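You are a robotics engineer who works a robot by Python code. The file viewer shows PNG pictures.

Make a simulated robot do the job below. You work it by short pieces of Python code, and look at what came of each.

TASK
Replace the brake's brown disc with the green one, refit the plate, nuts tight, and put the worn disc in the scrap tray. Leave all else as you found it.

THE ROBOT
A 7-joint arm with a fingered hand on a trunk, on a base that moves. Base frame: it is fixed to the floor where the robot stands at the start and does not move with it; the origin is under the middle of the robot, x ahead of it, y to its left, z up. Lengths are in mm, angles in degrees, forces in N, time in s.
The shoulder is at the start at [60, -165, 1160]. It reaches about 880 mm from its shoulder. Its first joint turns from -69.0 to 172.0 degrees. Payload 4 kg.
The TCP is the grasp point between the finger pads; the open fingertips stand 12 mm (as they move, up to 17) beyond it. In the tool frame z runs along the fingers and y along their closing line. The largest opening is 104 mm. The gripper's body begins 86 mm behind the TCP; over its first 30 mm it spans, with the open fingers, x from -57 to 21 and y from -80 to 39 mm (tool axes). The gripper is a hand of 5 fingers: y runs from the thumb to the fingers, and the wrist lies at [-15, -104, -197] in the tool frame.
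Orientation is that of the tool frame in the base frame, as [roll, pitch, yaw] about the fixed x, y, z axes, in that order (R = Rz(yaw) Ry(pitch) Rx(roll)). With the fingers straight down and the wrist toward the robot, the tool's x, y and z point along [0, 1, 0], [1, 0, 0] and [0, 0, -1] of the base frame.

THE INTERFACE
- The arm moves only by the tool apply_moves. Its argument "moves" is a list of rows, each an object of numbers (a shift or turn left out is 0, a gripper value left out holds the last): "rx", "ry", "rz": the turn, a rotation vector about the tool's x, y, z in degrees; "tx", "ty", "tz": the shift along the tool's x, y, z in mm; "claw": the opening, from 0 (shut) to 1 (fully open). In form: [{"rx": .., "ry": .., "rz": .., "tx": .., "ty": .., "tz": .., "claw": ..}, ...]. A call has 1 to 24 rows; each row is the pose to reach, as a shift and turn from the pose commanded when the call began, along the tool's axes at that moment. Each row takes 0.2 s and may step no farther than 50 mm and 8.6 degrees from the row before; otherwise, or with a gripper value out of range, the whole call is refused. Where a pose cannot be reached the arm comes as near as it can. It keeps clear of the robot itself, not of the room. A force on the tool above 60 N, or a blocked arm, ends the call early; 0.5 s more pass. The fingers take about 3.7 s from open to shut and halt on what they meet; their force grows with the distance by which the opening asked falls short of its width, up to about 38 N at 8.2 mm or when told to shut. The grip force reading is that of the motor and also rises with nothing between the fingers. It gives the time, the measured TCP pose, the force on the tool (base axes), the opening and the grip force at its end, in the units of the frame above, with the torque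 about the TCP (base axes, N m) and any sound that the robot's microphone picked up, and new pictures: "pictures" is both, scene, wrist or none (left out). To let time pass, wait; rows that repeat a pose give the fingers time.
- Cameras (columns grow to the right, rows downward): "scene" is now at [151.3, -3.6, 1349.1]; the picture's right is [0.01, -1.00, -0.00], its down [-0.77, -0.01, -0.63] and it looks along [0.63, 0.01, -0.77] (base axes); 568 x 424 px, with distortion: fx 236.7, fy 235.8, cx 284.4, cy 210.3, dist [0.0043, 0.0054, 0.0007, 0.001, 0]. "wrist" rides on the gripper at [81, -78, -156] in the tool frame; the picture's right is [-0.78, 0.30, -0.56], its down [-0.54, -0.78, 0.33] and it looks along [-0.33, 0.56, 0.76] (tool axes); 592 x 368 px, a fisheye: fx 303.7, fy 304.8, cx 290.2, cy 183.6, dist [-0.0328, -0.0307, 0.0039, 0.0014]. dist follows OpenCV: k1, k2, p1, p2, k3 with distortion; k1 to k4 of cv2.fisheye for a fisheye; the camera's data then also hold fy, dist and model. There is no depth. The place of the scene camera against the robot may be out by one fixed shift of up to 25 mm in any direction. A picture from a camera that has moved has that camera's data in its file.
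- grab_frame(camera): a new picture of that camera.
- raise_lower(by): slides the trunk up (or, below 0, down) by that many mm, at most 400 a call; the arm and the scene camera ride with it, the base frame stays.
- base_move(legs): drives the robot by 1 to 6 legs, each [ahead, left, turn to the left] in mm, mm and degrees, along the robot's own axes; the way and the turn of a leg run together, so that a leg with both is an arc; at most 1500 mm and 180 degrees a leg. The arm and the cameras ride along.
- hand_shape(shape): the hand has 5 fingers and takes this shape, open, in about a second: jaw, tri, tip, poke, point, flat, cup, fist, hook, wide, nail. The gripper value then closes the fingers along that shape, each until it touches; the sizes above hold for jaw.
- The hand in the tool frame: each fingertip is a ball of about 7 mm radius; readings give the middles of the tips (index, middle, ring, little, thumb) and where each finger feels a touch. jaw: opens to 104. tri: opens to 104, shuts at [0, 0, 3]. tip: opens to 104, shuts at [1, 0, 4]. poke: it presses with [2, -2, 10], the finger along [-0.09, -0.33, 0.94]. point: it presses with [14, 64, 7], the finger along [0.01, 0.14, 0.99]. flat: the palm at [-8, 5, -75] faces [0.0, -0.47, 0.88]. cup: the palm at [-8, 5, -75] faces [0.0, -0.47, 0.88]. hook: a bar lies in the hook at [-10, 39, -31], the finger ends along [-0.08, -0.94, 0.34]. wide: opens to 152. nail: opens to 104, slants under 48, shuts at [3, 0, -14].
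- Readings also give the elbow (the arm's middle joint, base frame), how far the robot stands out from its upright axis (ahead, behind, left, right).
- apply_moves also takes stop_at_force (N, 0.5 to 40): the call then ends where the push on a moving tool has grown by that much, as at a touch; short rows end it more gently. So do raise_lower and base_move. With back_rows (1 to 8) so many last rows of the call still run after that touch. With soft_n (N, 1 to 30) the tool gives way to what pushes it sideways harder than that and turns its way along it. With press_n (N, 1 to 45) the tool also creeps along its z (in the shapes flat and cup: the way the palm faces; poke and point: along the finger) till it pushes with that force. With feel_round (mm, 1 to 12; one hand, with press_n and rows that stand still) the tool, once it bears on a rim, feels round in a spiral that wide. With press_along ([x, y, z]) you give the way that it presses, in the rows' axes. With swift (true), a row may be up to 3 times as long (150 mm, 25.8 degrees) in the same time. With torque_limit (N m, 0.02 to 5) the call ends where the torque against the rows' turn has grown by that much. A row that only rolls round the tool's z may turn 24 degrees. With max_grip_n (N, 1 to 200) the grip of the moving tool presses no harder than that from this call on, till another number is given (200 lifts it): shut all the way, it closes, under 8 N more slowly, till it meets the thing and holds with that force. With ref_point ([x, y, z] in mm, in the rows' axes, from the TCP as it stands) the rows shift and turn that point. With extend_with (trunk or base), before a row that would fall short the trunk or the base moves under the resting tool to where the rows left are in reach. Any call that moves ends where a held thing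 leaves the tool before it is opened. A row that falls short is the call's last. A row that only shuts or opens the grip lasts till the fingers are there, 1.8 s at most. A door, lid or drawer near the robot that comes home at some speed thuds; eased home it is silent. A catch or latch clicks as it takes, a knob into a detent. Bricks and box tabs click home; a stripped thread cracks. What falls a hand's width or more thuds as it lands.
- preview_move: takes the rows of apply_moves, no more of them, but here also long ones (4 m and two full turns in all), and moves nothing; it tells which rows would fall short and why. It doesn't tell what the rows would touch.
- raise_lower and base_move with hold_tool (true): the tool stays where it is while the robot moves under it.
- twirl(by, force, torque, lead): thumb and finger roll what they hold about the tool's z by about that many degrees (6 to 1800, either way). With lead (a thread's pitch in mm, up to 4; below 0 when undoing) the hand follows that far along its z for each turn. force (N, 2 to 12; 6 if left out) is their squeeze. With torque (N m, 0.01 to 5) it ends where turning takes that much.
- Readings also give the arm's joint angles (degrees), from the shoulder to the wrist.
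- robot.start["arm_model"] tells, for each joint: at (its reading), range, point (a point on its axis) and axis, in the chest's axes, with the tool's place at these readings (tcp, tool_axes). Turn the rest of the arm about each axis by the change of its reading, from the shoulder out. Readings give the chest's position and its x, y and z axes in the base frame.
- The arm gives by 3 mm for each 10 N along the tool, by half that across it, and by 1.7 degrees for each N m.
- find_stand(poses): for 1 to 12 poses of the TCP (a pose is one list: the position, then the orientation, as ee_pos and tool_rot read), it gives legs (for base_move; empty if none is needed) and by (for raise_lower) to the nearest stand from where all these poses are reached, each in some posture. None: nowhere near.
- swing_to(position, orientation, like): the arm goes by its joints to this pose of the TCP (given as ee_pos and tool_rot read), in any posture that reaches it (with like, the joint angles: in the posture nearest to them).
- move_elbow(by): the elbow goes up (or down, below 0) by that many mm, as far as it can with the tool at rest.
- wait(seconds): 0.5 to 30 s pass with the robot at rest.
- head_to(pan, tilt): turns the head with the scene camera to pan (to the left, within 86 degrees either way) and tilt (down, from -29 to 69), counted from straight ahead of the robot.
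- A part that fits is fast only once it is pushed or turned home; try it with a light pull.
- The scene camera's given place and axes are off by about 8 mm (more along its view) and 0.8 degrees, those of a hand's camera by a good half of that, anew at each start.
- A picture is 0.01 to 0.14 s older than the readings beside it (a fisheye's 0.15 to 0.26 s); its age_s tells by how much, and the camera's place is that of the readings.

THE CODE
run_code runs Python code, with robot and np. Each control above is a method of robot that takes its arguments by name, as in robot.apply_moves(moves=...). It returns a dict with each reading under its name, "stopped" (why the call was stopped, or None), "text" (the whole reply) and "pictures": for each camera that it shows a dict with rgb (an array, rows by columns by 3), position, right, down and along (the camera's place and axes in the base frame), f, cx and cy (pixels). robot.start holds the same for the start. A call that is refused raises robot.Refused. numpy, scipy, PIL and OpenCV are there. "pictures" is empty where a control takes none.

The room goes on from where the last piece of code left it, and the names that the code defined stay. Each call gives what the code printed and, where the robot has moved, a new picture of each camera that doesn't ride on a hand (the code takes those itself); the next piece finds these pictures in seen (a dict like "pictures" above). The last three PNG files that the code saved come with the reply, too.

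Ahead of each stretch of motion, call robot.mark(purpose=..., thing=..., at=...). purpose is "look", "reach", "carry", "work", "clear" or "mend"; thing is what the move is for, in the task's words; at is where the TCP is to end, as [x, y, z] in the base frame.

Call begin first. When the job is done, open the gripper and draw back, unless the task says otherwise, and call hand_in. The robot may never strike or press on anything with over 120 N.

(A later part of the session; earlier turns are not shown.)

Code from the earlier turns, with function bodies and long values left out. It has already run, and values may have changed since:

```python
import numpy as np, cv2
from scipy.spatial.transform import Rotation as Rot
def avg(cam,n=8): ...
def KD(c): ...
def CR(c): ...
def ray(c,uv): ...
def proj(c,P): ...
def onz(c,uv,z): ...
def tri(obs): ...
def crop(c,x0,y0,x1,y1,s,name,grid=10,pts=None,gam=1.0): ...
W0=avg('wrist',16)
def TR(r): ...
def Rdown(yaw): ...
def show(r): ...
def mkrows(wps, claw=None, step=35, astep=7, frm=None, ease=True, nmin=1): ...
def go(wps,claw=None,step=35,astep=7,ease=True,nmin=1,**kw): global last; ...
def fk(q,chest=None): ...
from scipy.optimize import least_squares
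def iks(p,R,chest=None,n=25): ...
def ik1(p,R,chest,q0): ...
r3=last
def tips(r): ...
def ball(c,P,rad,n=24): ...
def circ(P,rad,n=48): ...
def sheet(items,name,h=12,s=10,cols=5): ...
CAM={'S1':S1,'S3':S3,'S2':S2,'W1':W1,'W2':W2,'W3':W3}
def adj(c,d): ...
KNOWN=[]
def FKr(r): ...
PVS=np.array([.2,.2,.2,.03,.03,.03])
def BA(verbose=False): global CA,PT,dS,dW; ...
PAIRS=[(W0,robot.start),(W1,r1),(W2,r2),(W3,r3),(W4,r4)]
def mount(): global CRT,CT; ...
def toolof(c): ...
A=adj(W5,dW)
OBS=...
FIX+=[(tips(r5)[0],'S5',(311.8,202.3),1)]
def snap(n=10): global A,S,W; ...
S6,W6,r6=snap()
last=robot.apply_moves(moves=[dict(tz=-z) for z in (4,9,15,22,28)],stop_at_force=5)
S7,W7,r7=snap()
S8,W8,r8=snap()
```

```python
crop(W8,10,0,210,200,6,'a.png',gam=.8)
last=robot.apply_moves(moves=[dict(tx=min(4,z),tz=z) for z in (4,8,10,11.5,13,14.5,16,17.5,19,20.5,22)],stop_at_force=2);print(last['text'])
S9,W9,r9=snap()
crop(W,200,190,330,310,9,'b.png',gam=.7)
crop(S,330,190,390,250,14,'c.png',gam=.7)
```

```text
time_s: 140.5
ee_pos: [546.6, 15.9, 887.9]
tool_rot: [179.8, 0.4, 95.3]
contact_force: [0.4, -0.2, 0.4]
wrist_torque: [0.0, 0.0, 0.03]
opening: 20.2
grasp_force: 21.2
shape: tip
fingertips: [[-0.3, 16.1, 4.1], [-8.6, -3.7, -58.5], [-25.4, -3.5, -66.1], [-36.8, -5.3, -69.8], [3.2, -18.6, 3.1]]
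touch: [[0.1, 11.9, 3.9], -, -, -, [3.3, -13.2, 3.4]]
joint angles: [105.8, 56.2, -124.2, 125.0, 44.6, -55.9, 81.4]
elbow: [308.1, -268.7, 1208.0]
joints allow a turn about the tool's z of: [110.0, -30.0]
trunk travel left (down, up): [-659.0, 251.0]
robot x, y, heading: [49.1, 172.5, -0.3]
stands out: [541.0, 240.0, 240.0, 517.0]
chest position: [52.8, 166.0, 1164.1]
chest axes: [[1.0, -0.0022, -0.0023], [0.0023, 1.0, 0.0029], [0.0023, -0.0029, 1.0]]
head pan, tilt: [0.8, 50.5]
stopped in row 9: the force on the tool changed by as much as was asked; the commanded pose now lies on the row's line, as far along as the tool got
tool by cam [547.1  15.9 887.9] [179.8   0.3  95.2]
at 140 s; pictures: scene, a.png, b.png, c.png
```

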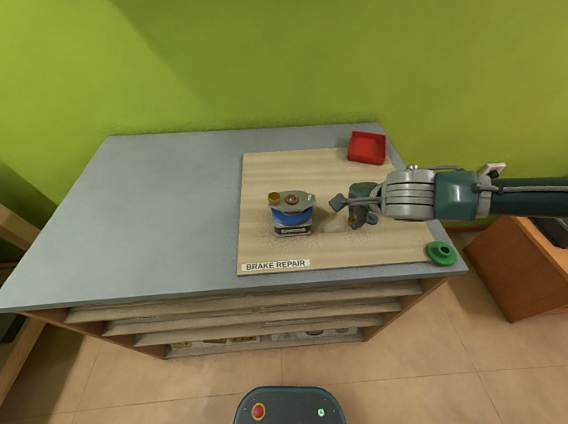

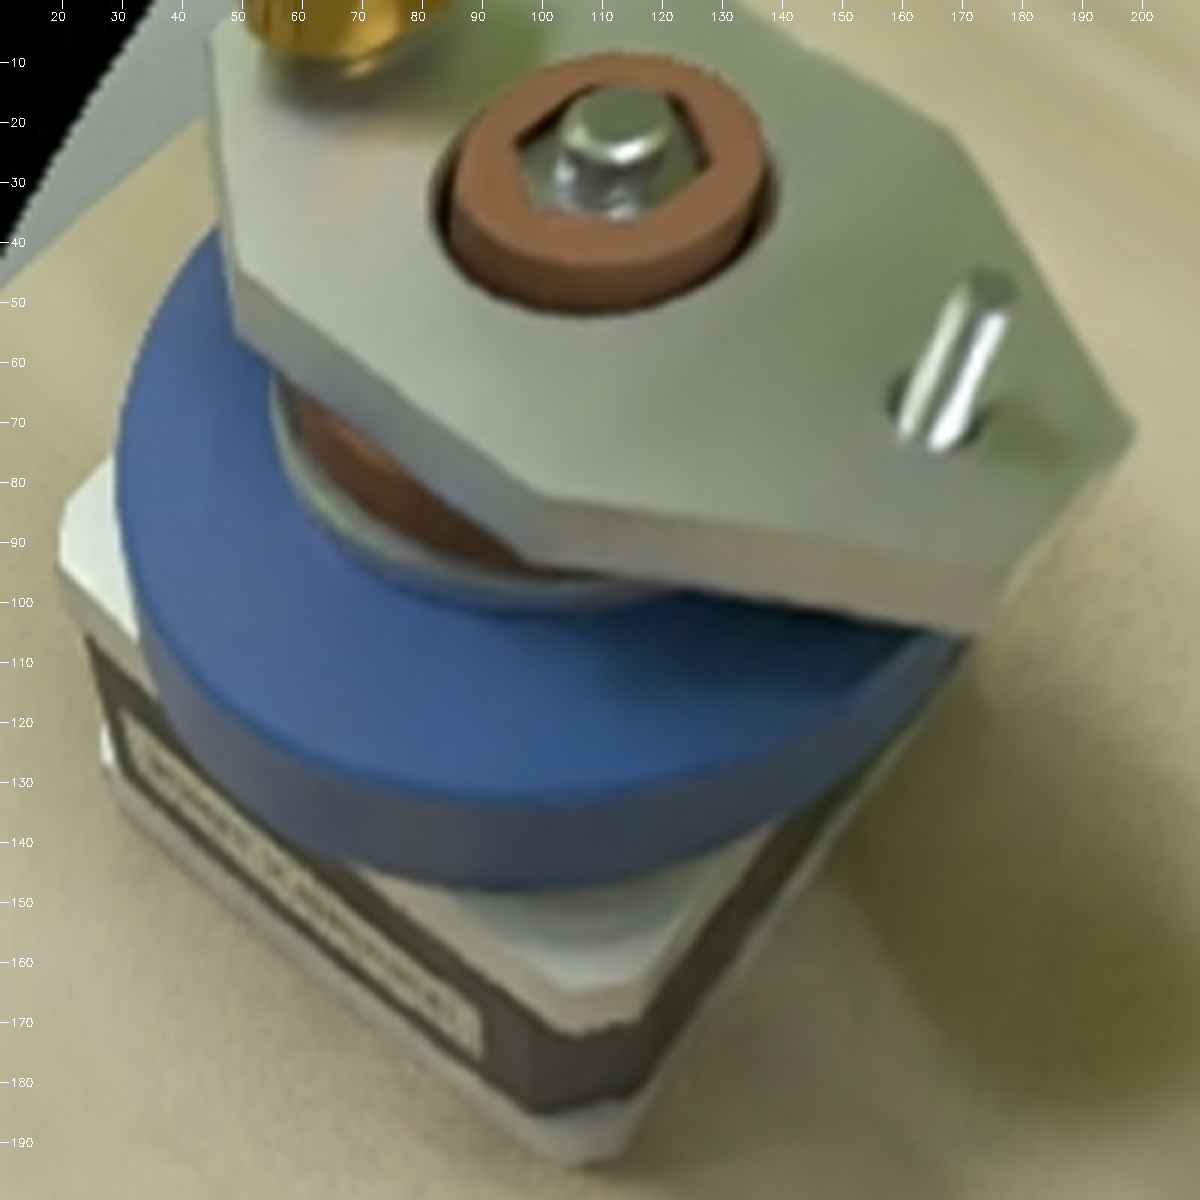

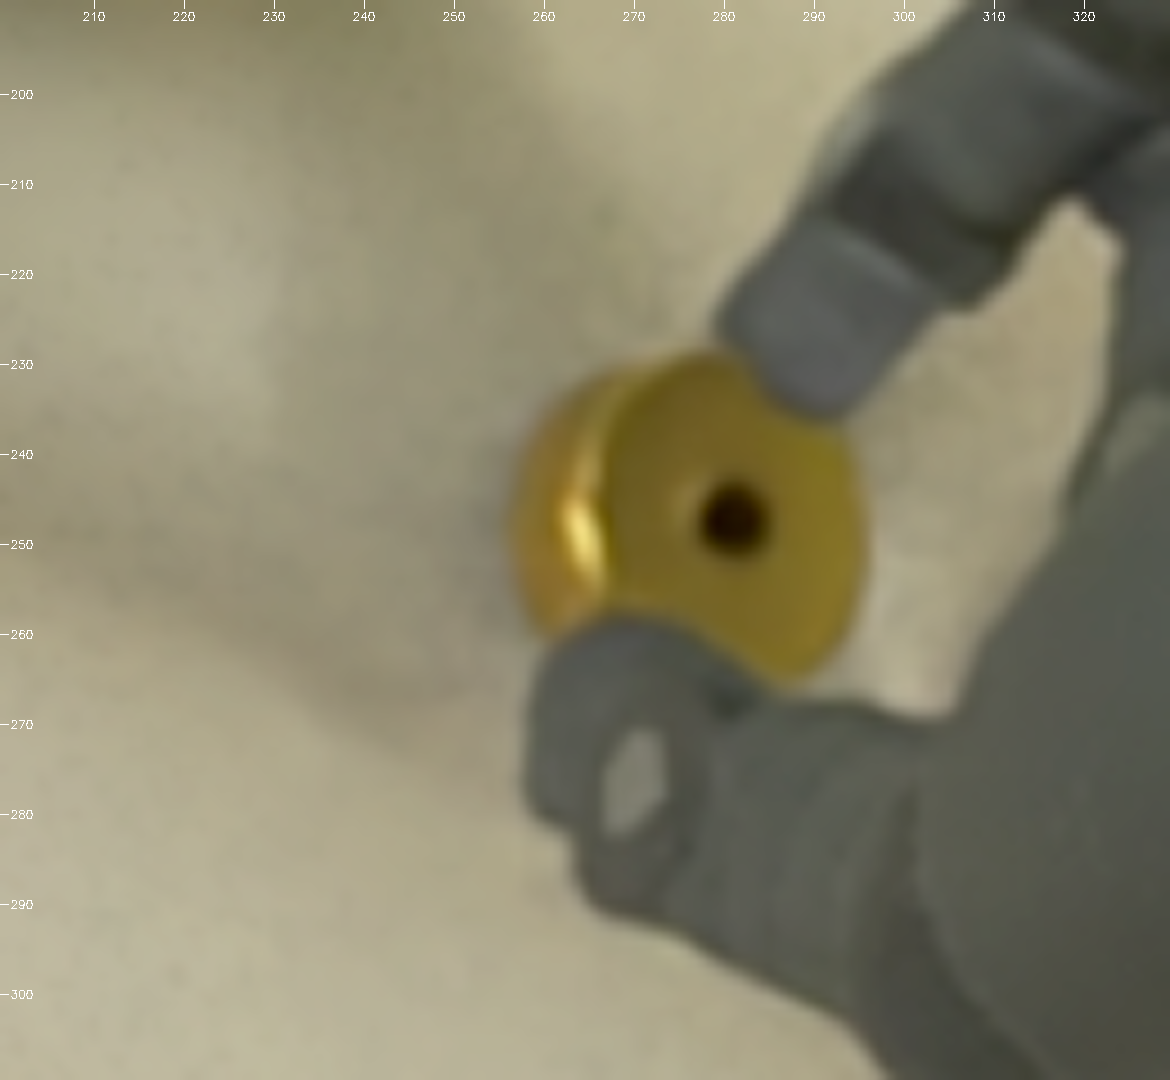

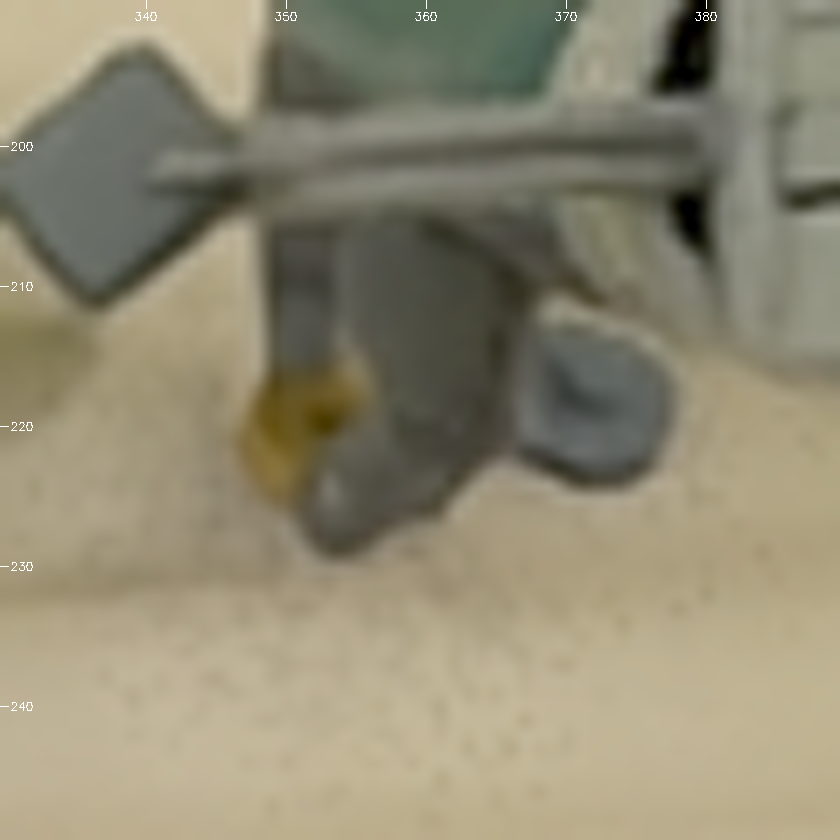

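```python
def intool(c,uv,z):
    p,R=toolof(c);a=adj(c,dW);o=R.T@(a['position']-p);d=R.T@ray(a,uv);return o+d*(z-o[2])/d[2]
print(intool(W6,(282.7,248.3),-2.5),intool(W9,(281,247.3),-2.5))
parkR=toolof(W9)[0].copy()
robot.mark(purpose='clear',thing='right nut',at=[547,16,930])
last=robot.apply_moves(moves=[dict(claw=0.42)]);show(last)
S10,W10,r10=snap()
robot.mark(purpose='reach',thing='left nut',at=[547,205,972])
go([([547,16,920],None),([547,40,1005],Rdown(88)),([547,120,1020],Rdown(75)),([547,195,1012],Rdown(62)),([547,205,992],Rdown(60))],step=25)
print(last['text'])
S11,W11,r11=snap()
crop(W,0,0,592,368,2,'w.png',grid=50,pts=proj(A,[PT[n] for n in ('lab','lab2','peg','nutR','nutL','hub','BL','FL')]))
crop(W,200,190,330,310,9,'b.png',gam=.7,pts=proj(A,[PT[n] for n in ('nutL','hub')]))
crop(W10,200,190,330,310,9,'c.png',gam=.7)
```

```text
[ 1.1 -3.1 -2.5] [ 2.5 -3.1 -2.5]
t 142.2 pos [546.4, 15.9, 887.4] rot [179.8, 0.4, 95.3] F [-0.9, -0.5, 0.8] T [-0.01, 0.01, 0.01] open 43.0 grip 0.1 stop None
tool by cam [546.8  15.9 887.4] [179.8   0.3  95.2]
t 145.4 pos [547.2, 205.2, 991.5] rot [-179.8, 0.3, 59.9] F [0.2, 0.1, -0.3] T [0.0, -0.01, 0.02] open 43.3 grip 0.1 stop None
time_s: 145.4
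ee_pos: [547.2, 205.2, 991.5]
tool_rot: [-179.8, 0.3, 59.9]
contact_force: [0.2, 0.1, -0.3]
wrist_torque: [0.0, -0.01, 0.02]
opening: 43.3
grasp_force: 0.1
shape: tip
fingertips: [[0.1, 29.3, 3.1], [-8.5, -3.9, -47.1], [-25.8, -7.3, -55.0], [-36.2, -7.1, -62.1], [-0.2, -30.1, 3.0]]
joint angles: [114.1, 13.4, -110.2, 109.3, 76.8, -89.7, 124.2]
elbow: [418.5, -57.4, 1294.2]
joints allow a turn about the tool's z of: [70.0, -260.0]
trunk travel left (down, up): [-659.0, 251.0]
robot x, y, heading: [49.1, 172.5, -0.3]
stands out: [547.0, 240.0, 240.0, 291.0]
chest position: [52.9, 169.3, 1164.6]
chest axes: [[1.0, -0.0023, -0.0029], [0.0023, 1.0, 0.001], [0.0029, -0.001, 1.0]]
head pan, tilt: [0.8, 50.5]
tool by cam [546.  205.3 993.3] [-179.9    0.3   60. ]
at 145 s; pictures: scene, w.png, b.png, c.png
```

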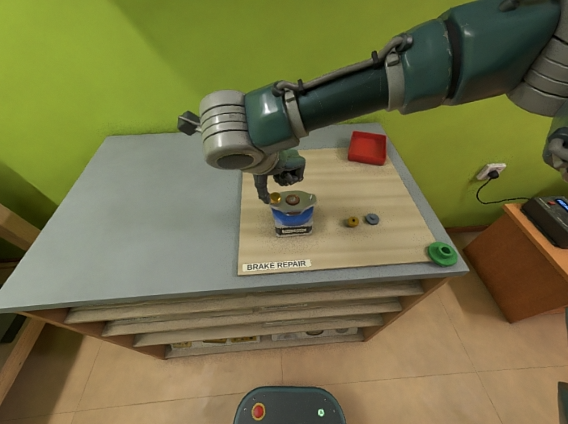

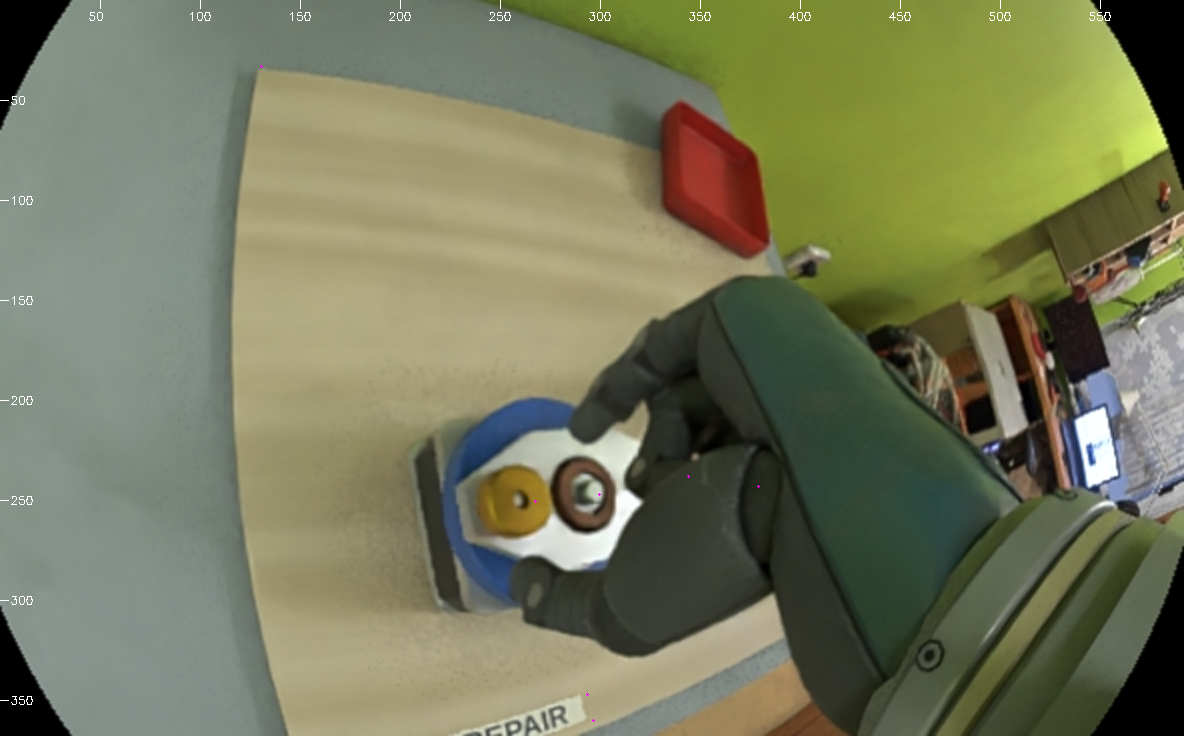

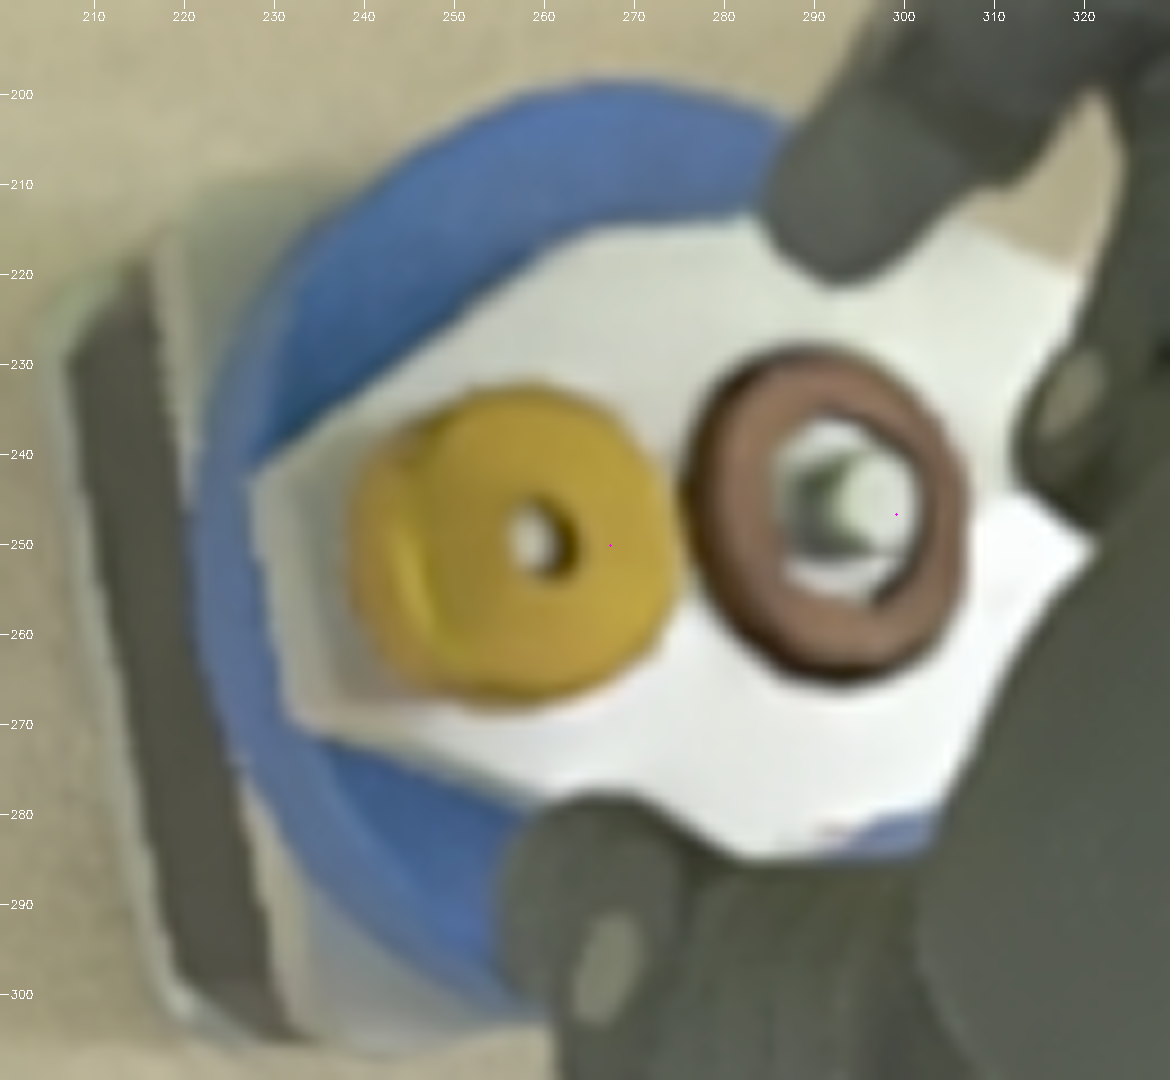

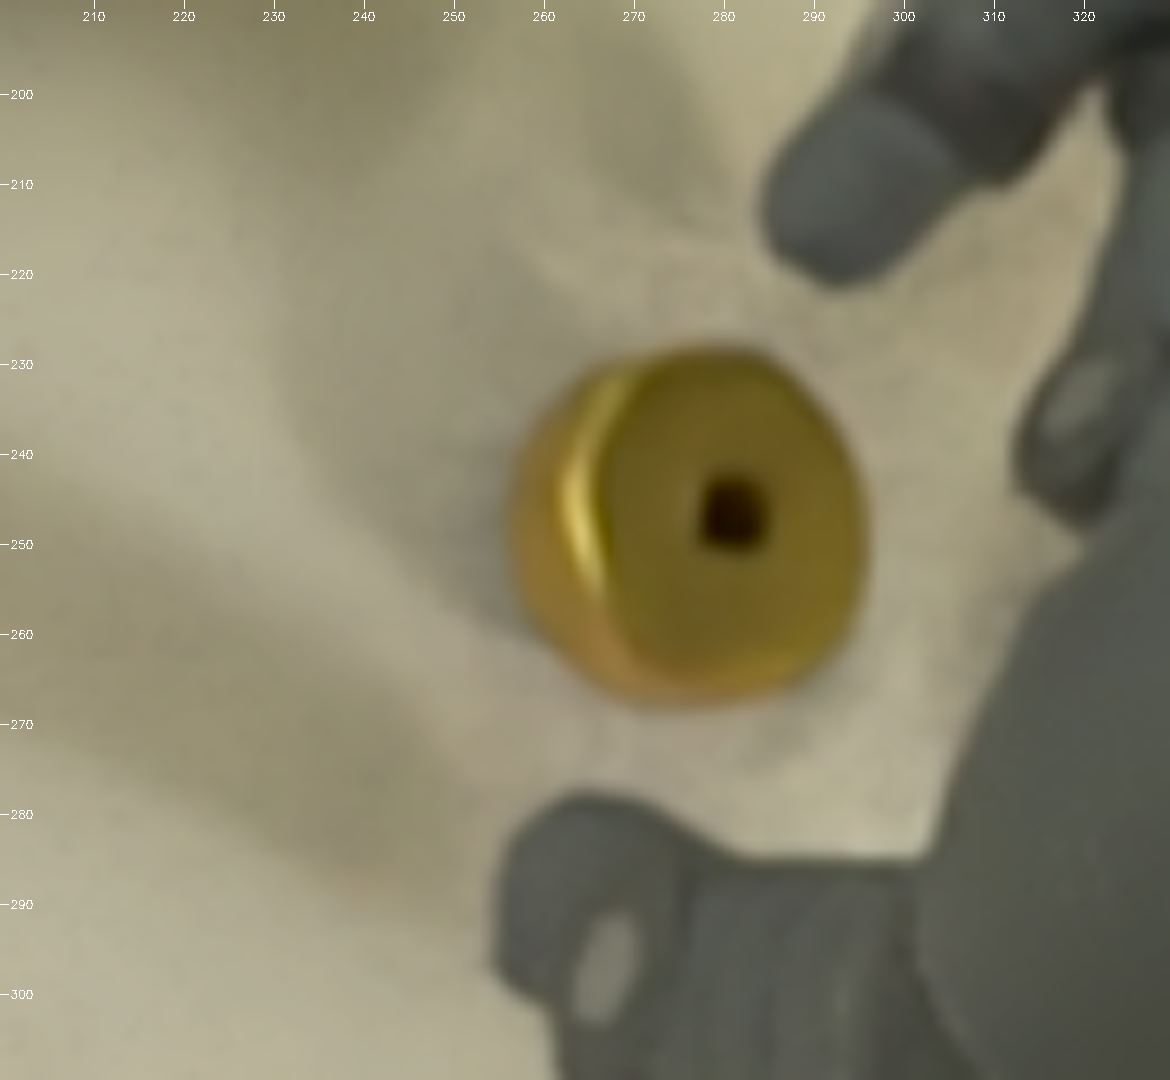

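```python
A8=adj(W8,dW)
zp=953.3
for n,uv,z in (('pFL',(49,43.5),zp),('pRF',(176,95),zp),('pRB',(198.7,71),zp),('pBR',(168.3,21.7),zp),('studR',(174.8,47.8),971),('shaft',(112.8,19.3),965)):
    PT[n]=onz(A8,uv,z);print(n,PT[n])
print(onz(A8,(100,82),zp),PT['pFR'],onz(A8,(111.7,25.8),959.3),PT['hub'])
it=[]
VW={'W4':CA['W4'],'W5':CA['W5'],'W7':adj(W7,dW),'W8':A8,'W9':adj(W9,dW),'W11':A}
for k in ('W7','W8','W9','W11'):
    for n in ('lab','lab2','BL','peg','green','pFR','pRB','studR'):
        uv=proj(VW[k],PT[n])
        if 0<uv[0]<592 and 0<uv[1]<368 and not(uv[0]>312 and uv[1]>140): it.append((n+k,VW[k],uv))
sheet(it,'a.png')
```

```text
pFL [522.3 187.1 953.3]
pRF [547.  114.1 953.3]
pRB [567.9 115.6 953.3]
pBR [583.2 151.8 953.3]
studR [552.7 126.9 971. ]
shaft [548.8 165.2 965. ]
[526.  145.2 953.3] [524.8 146.4 953. ] [550.2 166.1 959.3] [550.  167.1 959.3]
at 145 s; pictures: a.png
```

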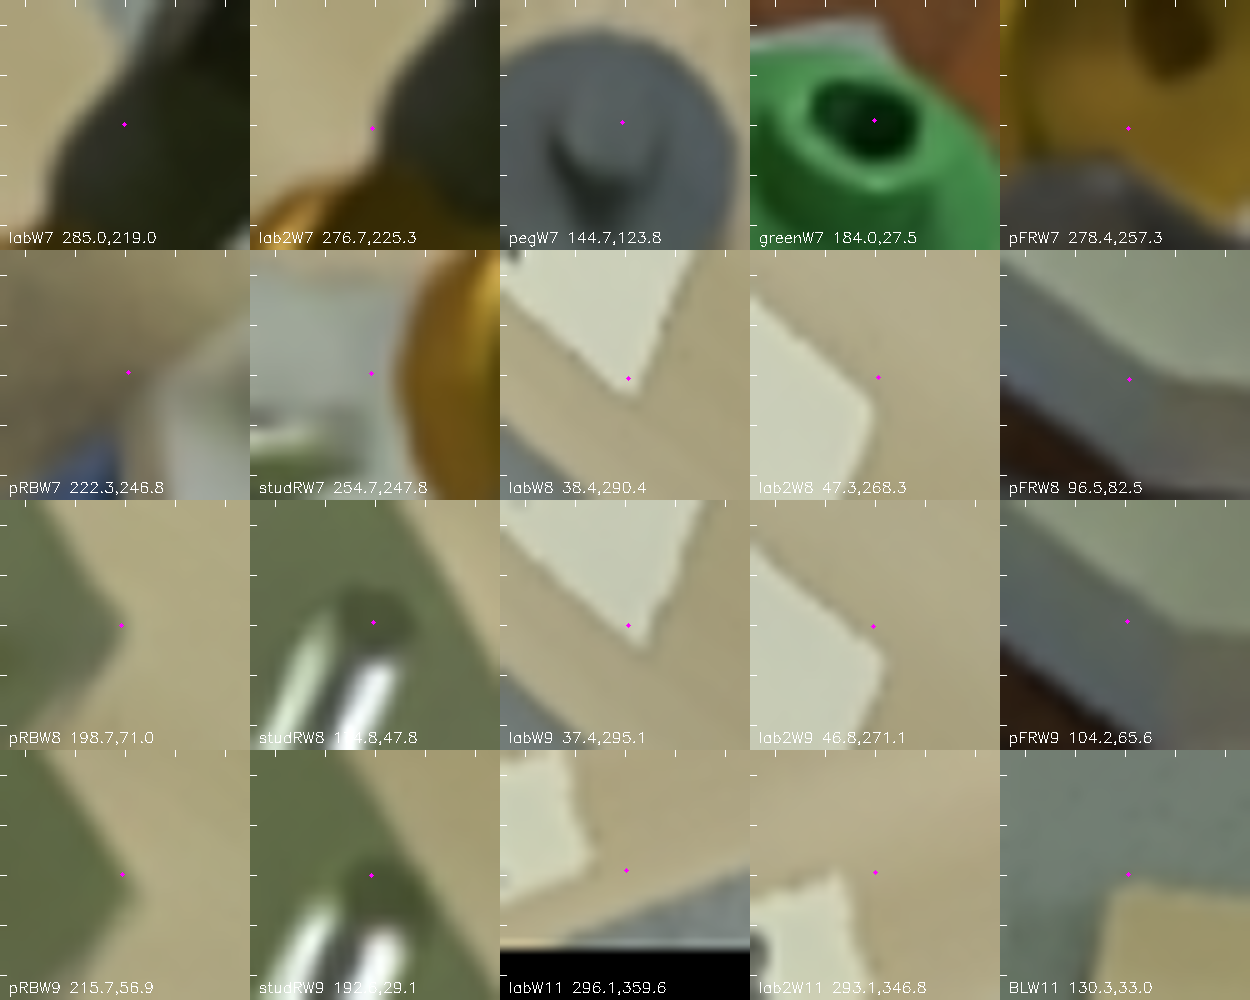

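```python
CAM.update(W7=W7,W8=W8,W9=W9,W11=W11)
OBS+=[('peg','W7',(143.3,124.0)),('green','W7',(183.0,27.4)),('pRB','W7',(225.6,247.6)),
('lab','W8',(38.8,292.8)),('lab2','W8',(47.2,270.8)),('pFR','W8',(100,82)),('pRB','W8',(199.3,71)),('studR','W8',(175.1,47.6)),('hub','W8',(111.7,25.8)),
('lab','W9',(38.8,297.8)),('lab2','W9',(48.3,274)),('pFR','W9',(108.7,65.8)),('pRB','W9',(217.5,58.6)),('studR','W9',(194,30.8)),
('lab','W11',(292.8,359.2)),('lab2','W11',(289.5,346.8)),('BL','W11',(128.9,34.0)),('nutL','W11',(260,249.6)),('hub','W11',(293.7,246.2))]
FIX=[f for f in FIX if f[1][0]=='S'];FIX=[(p,c,uv,s*1.5) for p,c,uv,s in FIX]
TFIX=[(r3['fingertips'][4],(267,285),4),(r3['fingertips'][0],(293,212),4),([-0.3,-0.9,-2.3],(282.7,248.3),1.2)]
PV=np.array([1.5,1.5,1.5,.15,.15,.15])
def tcam(d):
    c=dict(W0);c['position']=CT;c['right'],c['down'],c['along']=CRT.T;return adj(c,d)
def BA(verbose=False):
    global dW,dS,PT,CA
    names=sorted({o[0] for o in OBS});cn=sorted(CAM)
    P0=np.array([PT[m] if m in PT else tri([(CAM[c],uv) for n,c,uv in OBS if n==m])[0] for m in names])
    sig=np.array([PV if k[0]=='W' else PVS for k in cn])
    def cams(x):
        E=x[12+3*len(names):].reshape(-1,6)
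        return {k:adj(CAM[k],(x[:6] if k[0]=='W' else x[6:12])+E[i]) for i,k in enumerate(cn)},E
    def f(x):
        P=x[12:12+3*len(names)].reshape(-1,3);C,E=cams(x);T=tcam(x[:6])
        r=[(proj(C[c],P[names.index(n)])-uv)/.4 for n,c,uv in OBS]+[(proj(C[c],p)-uv)/s for p,c,uv,s in FIX]+[(proj(T,p)-uv)/s for p,uv,s in TFIX]
        r+=[(P[names.index(n)]-p)/np.array(s) for n,p,s in KNOWN]
        z=[P[names.index(n)][2] for n in('BL','FL','lab','nutL','nutR')]
        return np.r_[np.concatenate(r),x[:3]/3.5,x[3:6]/.4,x[6:9]/14,x[9:12]/.7,(E/sig).ravel(),(z[0]-z[1])/.5,(z[1]-z[2])/.7,(z[3]-z[4])/.2]
    s=least_squares(f,np.r_[dW,dS,P0.ravel(),np.zeros(6*len(cn))],max_nfev=6)
    sd=np.sqrt(np.diag(np.linalg.inv(s.jac.T@s.jac)))
    dW,dS=s.x[:6],s.x[6:12];PT={n:s.x[12+3*i:15+3*i] for i,n in enumerate(names)};CA,E=cams(s.x)
    with np.printoptions(precision=2):
        print('cost',2*s.cost,'dW',dW,sd[:6],'dS',dS,sd[6:12])
        for k,e in zip(cn,E):
            if k[0]=='W': print(k,CR(CAM[k])@e[:3],CR(CAM[k])@e[3:])
    for i,n in enumerate(names): print(n,PT[n],sd[12+3*i:15+3*i])
    print([(o[:2],s.fun[2*i:2*i+2]) for i,o in enumerate(OBS) if np.abs(s.fun[2*i:2*i+2]).max()>2],s.fun[2*len(OBS):2*(len(OBS)+len(FIX)+len(TFIX))])
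BA()
def truetool(a):
    T=tcam(dW);R=CR(a)@CR(T).T;return a['position']-R@T['position'],R
p,R=truetool(CA['W11']);print(p,Rot.from_matrix(R).as_euler('xyz',degrees=True),R.T@(PT['nutL']-p))
p,R=truetool(CA['W4']);print(p,Rot.from_matrix(R).as_euler('xyz',degrees=True),R.T@(PT['nutR']-p))
p,R=truetool(CA['W5']);print(p,Rot.from_matrix(R).as_euler('xyz',degrees=True),R.T@(PT['nutR']-p))
p,R=truetool(CA['W9']);print(p,Rot.from_matrix(R).as_euler('xyz',degrees=True))
```

```text
cost 96.46899462671328 dW [ 3.99 -2.56 -4.52  0.86  0.32  0.15] [0.74 0.8  1.33 0.17 0.15 0.19] dS [-8.3   4.35  3.05 -0.09 -0.18  0.16] [2.37 2.03 2.3  0.2  0.24 0.21]
W1 [-0.98 -0.74  0.56] [ 0.01  0.03 -0.05]
W11 [-0.9  -2.22  2.43] [ 0.   -0.01 -0.  ]
W2 [ 0.61  0.81 -0.22] [-0.03  0.08  0.01]
W3 [ 0.39 -0.76 -0.25] [-0.04  0.08  0.02]
W4 [-0.46  0.6   0.43] [0.08 0.04 0.15]
W5 [ 1.66 -0.18  0.41] [-0.08  0.09 -0.17]
W7 [-0.4  -0.52 -0.77] [ 0.    0.01 -0.03]
W8 [-0.05  1.33 -1.76] [-0.  -0.1  0. ]
W9 [-0.25  1.79 -1.04] [-0.02 -0.08  0.1 ]
BL [829.4 321.6 872.6] [2.1 1.7 1.7]
FL [411.4 284.4 872.5] [1.2 1.2 1.6]
far [1027.5 -165.1  864.2] [7.9 2.8 5.8]
green [ 463.7 -164.6  893.4] [1.3 1.4 1.7]
hub [550.8 167.2 959.3] [0.8 0.7 1.4]
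lab [432.9 126.7 872.8] [0.9 0.8 1.6]
lab2 [448.9 128.4 872.9] [0.8 0.8 1.6]
nutL [547.6 205.8 972.4] [0.8 0.8 1.4]
nutR [554.5 128.4 972.5] [0.7 0.7 1.4]
pFR [525.7 146.4 954.3] [0.7 0.7 1.3]
pRB [565.7 116.2 956. ] [0.8 0.7 1.3]
peg [559.4 -32.4 885.9] [0.8 0.8 1.6]
studR [553.8 128.6 970.3] [2.8 1.3 2.9]
[(('pFR', 'W4'), array([3.7, 1. ])), (('pFR', 'W8'), array([-2.1, -0.2]))] [ 0.1  0.3  0.2  0.5  0.2 -0.7 -0.1 -0.2 -0.1  0.6 -0.5  0.6 -0.6  0.9
 -0.5 -0.2  1.  -0.5]
[545.1 203.1 995.7] [-179.9    0.3   60. ] [ 3.7  0.8 23.3]
[556.4 129.2 969. ] [-179.8    0.1   95.1] [-0.6 -2.  -3.5]
[555.1 129.2 972.7] [179.4   0.8 -84.8] [0.8 0.6 0.2]
[547.3  17.9 886.9] [179.7   0.3  95.3]
at 145 s; pictures: none, as the robot has not moved
```

```python
def rel(t,n=None,r=(0,0,0),claw=None,**kw):
    global last
    t=np.array(t,float);r=np.array(r,float)
    n=n or max(1,int(np.ceil(np.linalg.norm(t)/5)),int(np.ceil(np.linalg.norm(r)/6)))
    rows=[]
    for k in range(1,n+1):
        row=dict(zip(('tx','ty','tz','rx','ry','rz'),[float(x) for x in np.r_[t,r]*k/n]))
        if claw is not None: row['claw']=claw
        rows.append(row)
    last=robot.apply_moves(moves=rows,**kw);show(last);return last
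rel([3.3,1.2,24],stop_at_force=4)
S12,W12,r12=snap()
crop(W,200,190,330,310,9,'b.png',gam=.7,pts=[(282.7,248.3)])
sheet([(n,A,proj(A,PT[n])) for n in ('lab2','BL','nutL')],'a.png')
```

```text
t 146.9 pos [548.7, 208.5, 968.8] rot [-179.8, 0.3, 60.0] F [-1.1, -0.4, 0.8] T [-0.02, 0.01, -0.01] open 43.3 grip 0.1 stop None
tool by cam [548.9 208.5 966.9] [-179.8    0.2   60. ]
at 147 s; pictures: scene, b.png, a.png
```

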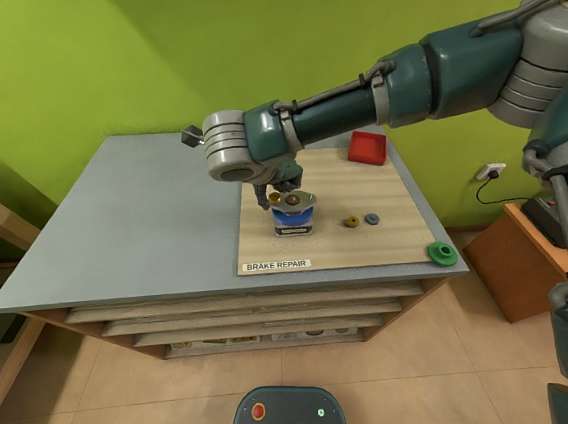

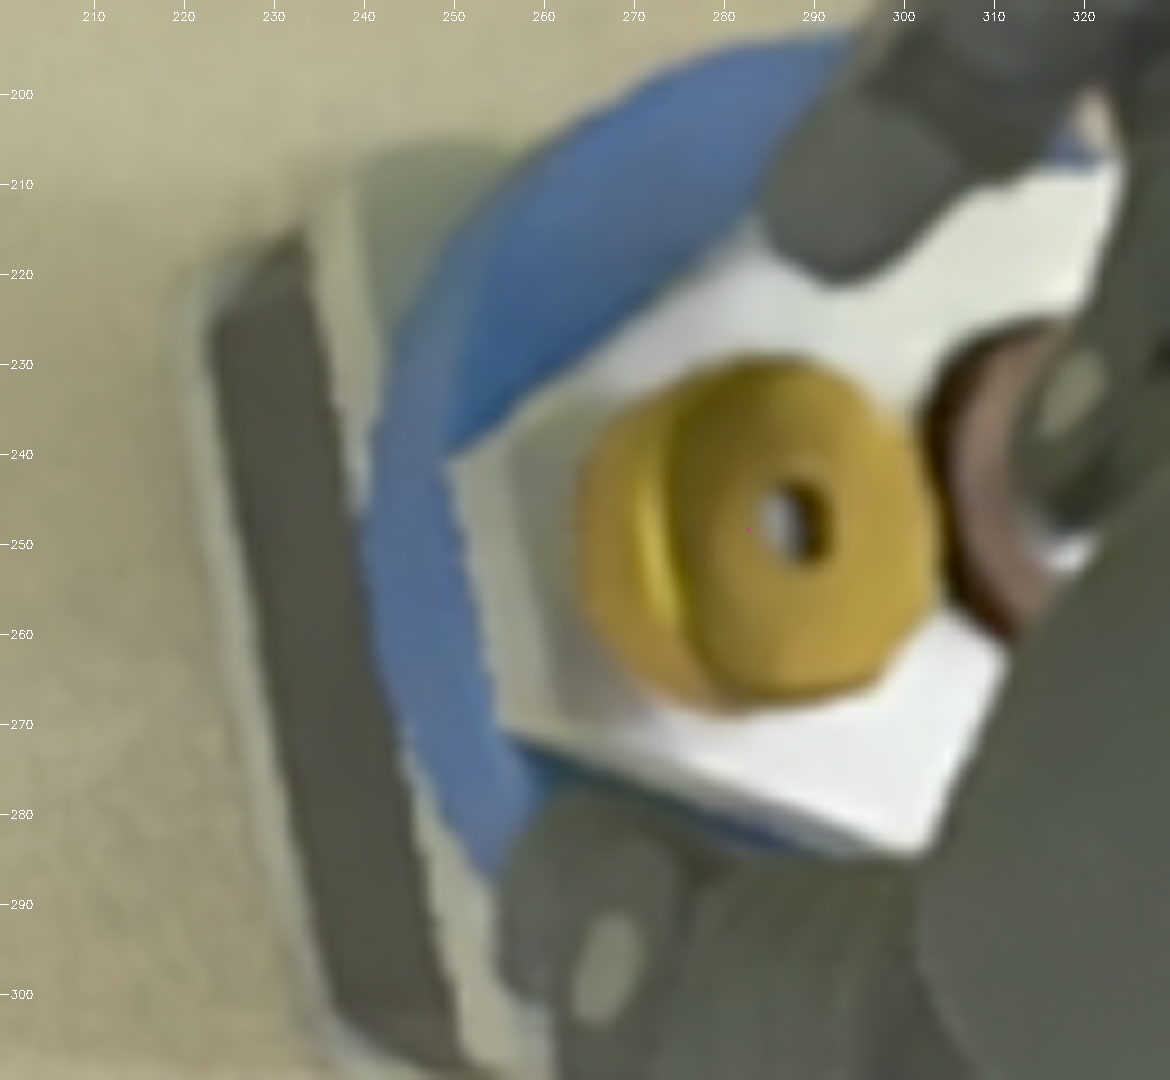

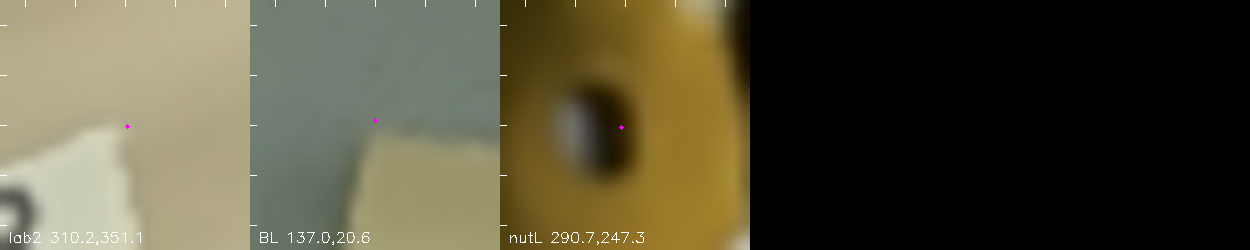

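```python
def pnp(c,obs,sig=(1.5,1.5,1.5,.1,.1,.1)):
    f=lambda e:np.r_[np.concatenate([(proj(adj(c,dW+e),PT[n] if isinstance(n,str) else n)-uv)/.4 for n,uv in obs]),e/np.array(sig)]
    s=least_squares(f,np.zeros(6));a=adj(c,dW+s.x);p,R=truetool(a)
    print('pnp err',CR(c)@s.x[:3],'res',s.fun[:-6]*.4,'true tool',p);return a,p,R
a,p,R=pnp(W12,[('lab2',(309,350.7)),('BL',(136.6,21.4)),('nutL',(288,247.5))]);print(R.T@(PT['nutL']-p))
```

```text
pnp err [-0.3 -0.6  1.9] res [-0.3  0.2 -0.2  0.   0.3 -0.1] true tool [548.6 207.9 968.7]
[-2.4  0.2 -3.7]
at 147 s; pictures: none, as the robot has not moved
```

```python
rel([-2,0.4,-2.3],claw=0.36)
robot.mark(purpose='work',thing='left nut',at=[547.5,206,978])
last=robot.twirl(by=-180,force=8,torque=0.8,lead=-1.25);print(last['text'])
S13,W13,r13=snap()
crop(W,200,190,330,310,9,'b.png',gam=.7,pts=[(282.7,248.3)])
```

```text
t 147.7 pos [547.9, 206.2, 970.3] rot [-179.8, 0.3, 60.0] F [-0.6, -0.1, -0.4] T [0.01, -0.01, -0.01] open 33.4 grip 0.1 stop None
time_s: 158.7
ee_pos: [547.0, 202.3, 970.8]
tool_rot: [179.6, -0.1, -119.9]
contact_force: [0.1, 0.1, -0.5]
mean force: [0.13, -0.04, 0.26]
wrist_torque: [0.0, -0.01, 0.0]
opening: 34.1
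grasp_force: 0.2
shape: tip
fingertips: [[0.4, 23.9, 4.4], [-9.1, -4.5, -48.8], [-24.2, -5.5, -59.5], [-35.7, -7.8, -62.7], [0.2, -23.5, 3.0]]
joint angles: [89.0, 18.1, -87.5, 72.1, 125.5, -95.2, -93.8]
elbow: [436.6, -80.3, 1159.1]
trunk travel left (down, up): [-660.0, 250.0]
robot x, y, heading: [49.1, 172.5, -0.3]
stands out: [661.0, 240.0, 240.0, 322.0]
chest position: [53.3, 168.8, 1164.6]
chest axes: [[1.0, -0.0023, -0.0033], [0.0023, 1.0, 0.0014], [0.0032, -0.0015, 1.0]]
head pan, tilt: [0.8, 50.5]
fingers rolled: -180.0
strokes: 2
tool by cam [547.  202.2 971. ] [ 179.6   -0.  -119.9]
at 159 s; pictures: scene, b.png
```

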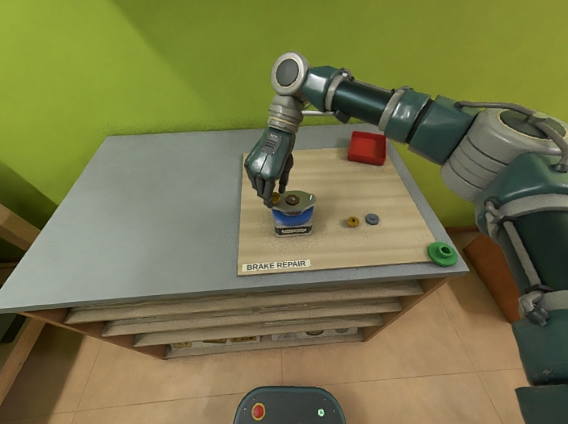

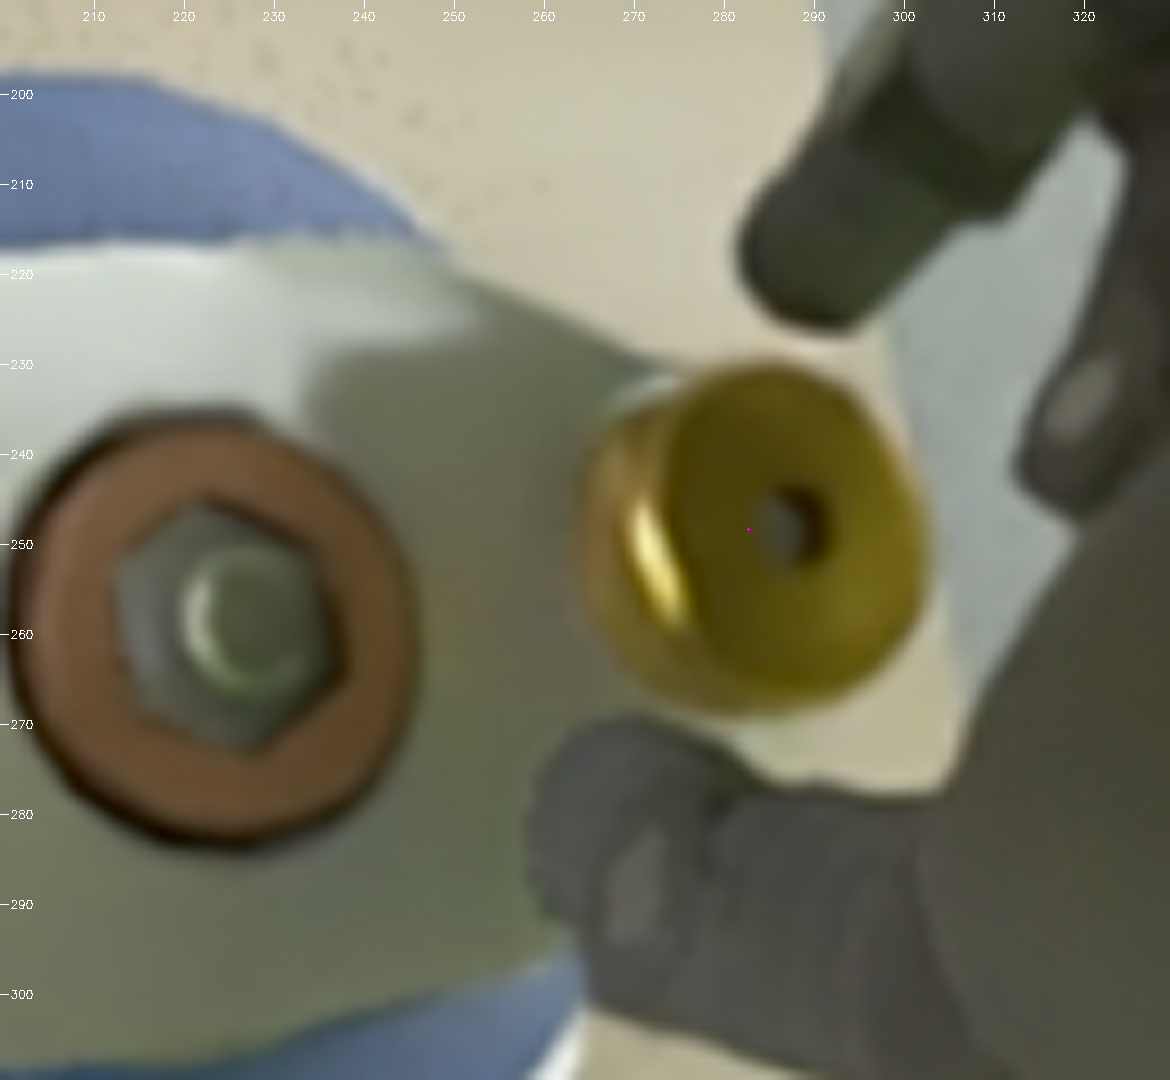

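```python
angs=[8,28,50,73,96,119,142,164,180]
last=robot.apply_moves(moves=[dict(tx=-2.3,tz=-1,rz=a) for a in angs]);show(last)
S14,W14,r14=snap()
crop(W,200,190,330,310,9,'a.png',gam=.7,pts=[(282.7,248.3)])
def hole(c,uv,h=9):
    u,v=int(round(uv[0])),int(round(uv[1]));g=c['rgb'][v-h:v+h+1,u-h:u+h+1].astype(float)
    y=(g[...,0]+g[...,1])/2-g[...,2];m=np.clip(np.median(y)*.75-y,0,None);m=np.minimum(m,m.max()*.5)
    Y,X=np.mgrid[v-h:v+h+1,u-h:u+h+1];return np.array([(X*m).sum(),(Y*m).sum()])/m.sum()
hp=hole(W,(284,248));print(hp,hole(W13,(284,248)),hole(W6,(284,248)))
if np.linalg.norm(hp-[283,248])<4.5:
    last=robot.twirl(by=-1800,force=6,lead=-1.25);print(last['text'])
    S15,W15,r15=snap(4)
    crop(W,200,190,330,310,9,'b.png',gam=.7,pts=[(282.7,248.3)])
```

```text
t 162.0 pos [547.1, 204.0, 972.4] rot [-179.7, -0.1, 59.8] F [-0.7, 0.0, -0.9] T [0.02, -0.03, 0.0] open 34.8 grip 0.1 stop None
tool by cam [548.6 204.2 972.3] [-179.8   -0.1   59.9]
[281.6 246.6] [287.8 247.8] [282.5 247.8]
time_s: 232.9
ee_pos: [550.1, 205.2, 974.4]
tool_rot: [179.7, 0.9, -60.6]
contact_force: [-0.4, -0.4, 0.7]
mean force: [-0.13, -0.09, -0.43]
wrist_torque: [0.0, 0.03, 0.01]
opening: 27.7
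grasp_force: 0.1
shape: tip
fingertips: [[-0.2, 22.2, 4.0], [-7.9, -3.2, -50.8], [-24.5, -6.6, -55.7], [-36.0, -7.6, -62.0], [-0.4, -22.5, 3.0]]
joint angles: [97.5, 2.7, -101.7, 62.4, 121.3, -115.5, -148.1]
elbow: [445.0, 10.5, 1204.3]
trunk travel left (down, up): [-659.0, 251.0]
robot x, y, heading: [49.1, 172.5, -0.3]
stands out: [646.0, 240.0, 240.0, 240.0]
chest position: [53.3, 169.5, 1164.2]
chest axes: [[1.0, -0.0023, -0.0033], [0.0023, 1.0, 0.0008], [0.0033, -0.0008, 1.0]]
head pan, tilt: [0.8, 50.5]
fingers rolled: -960.0
strokes: 8
tool by cam [549.5 206.8 973.8] [179.8   1.  -60.6]
at 233 s; pictures: scene, a.png, b.png
```

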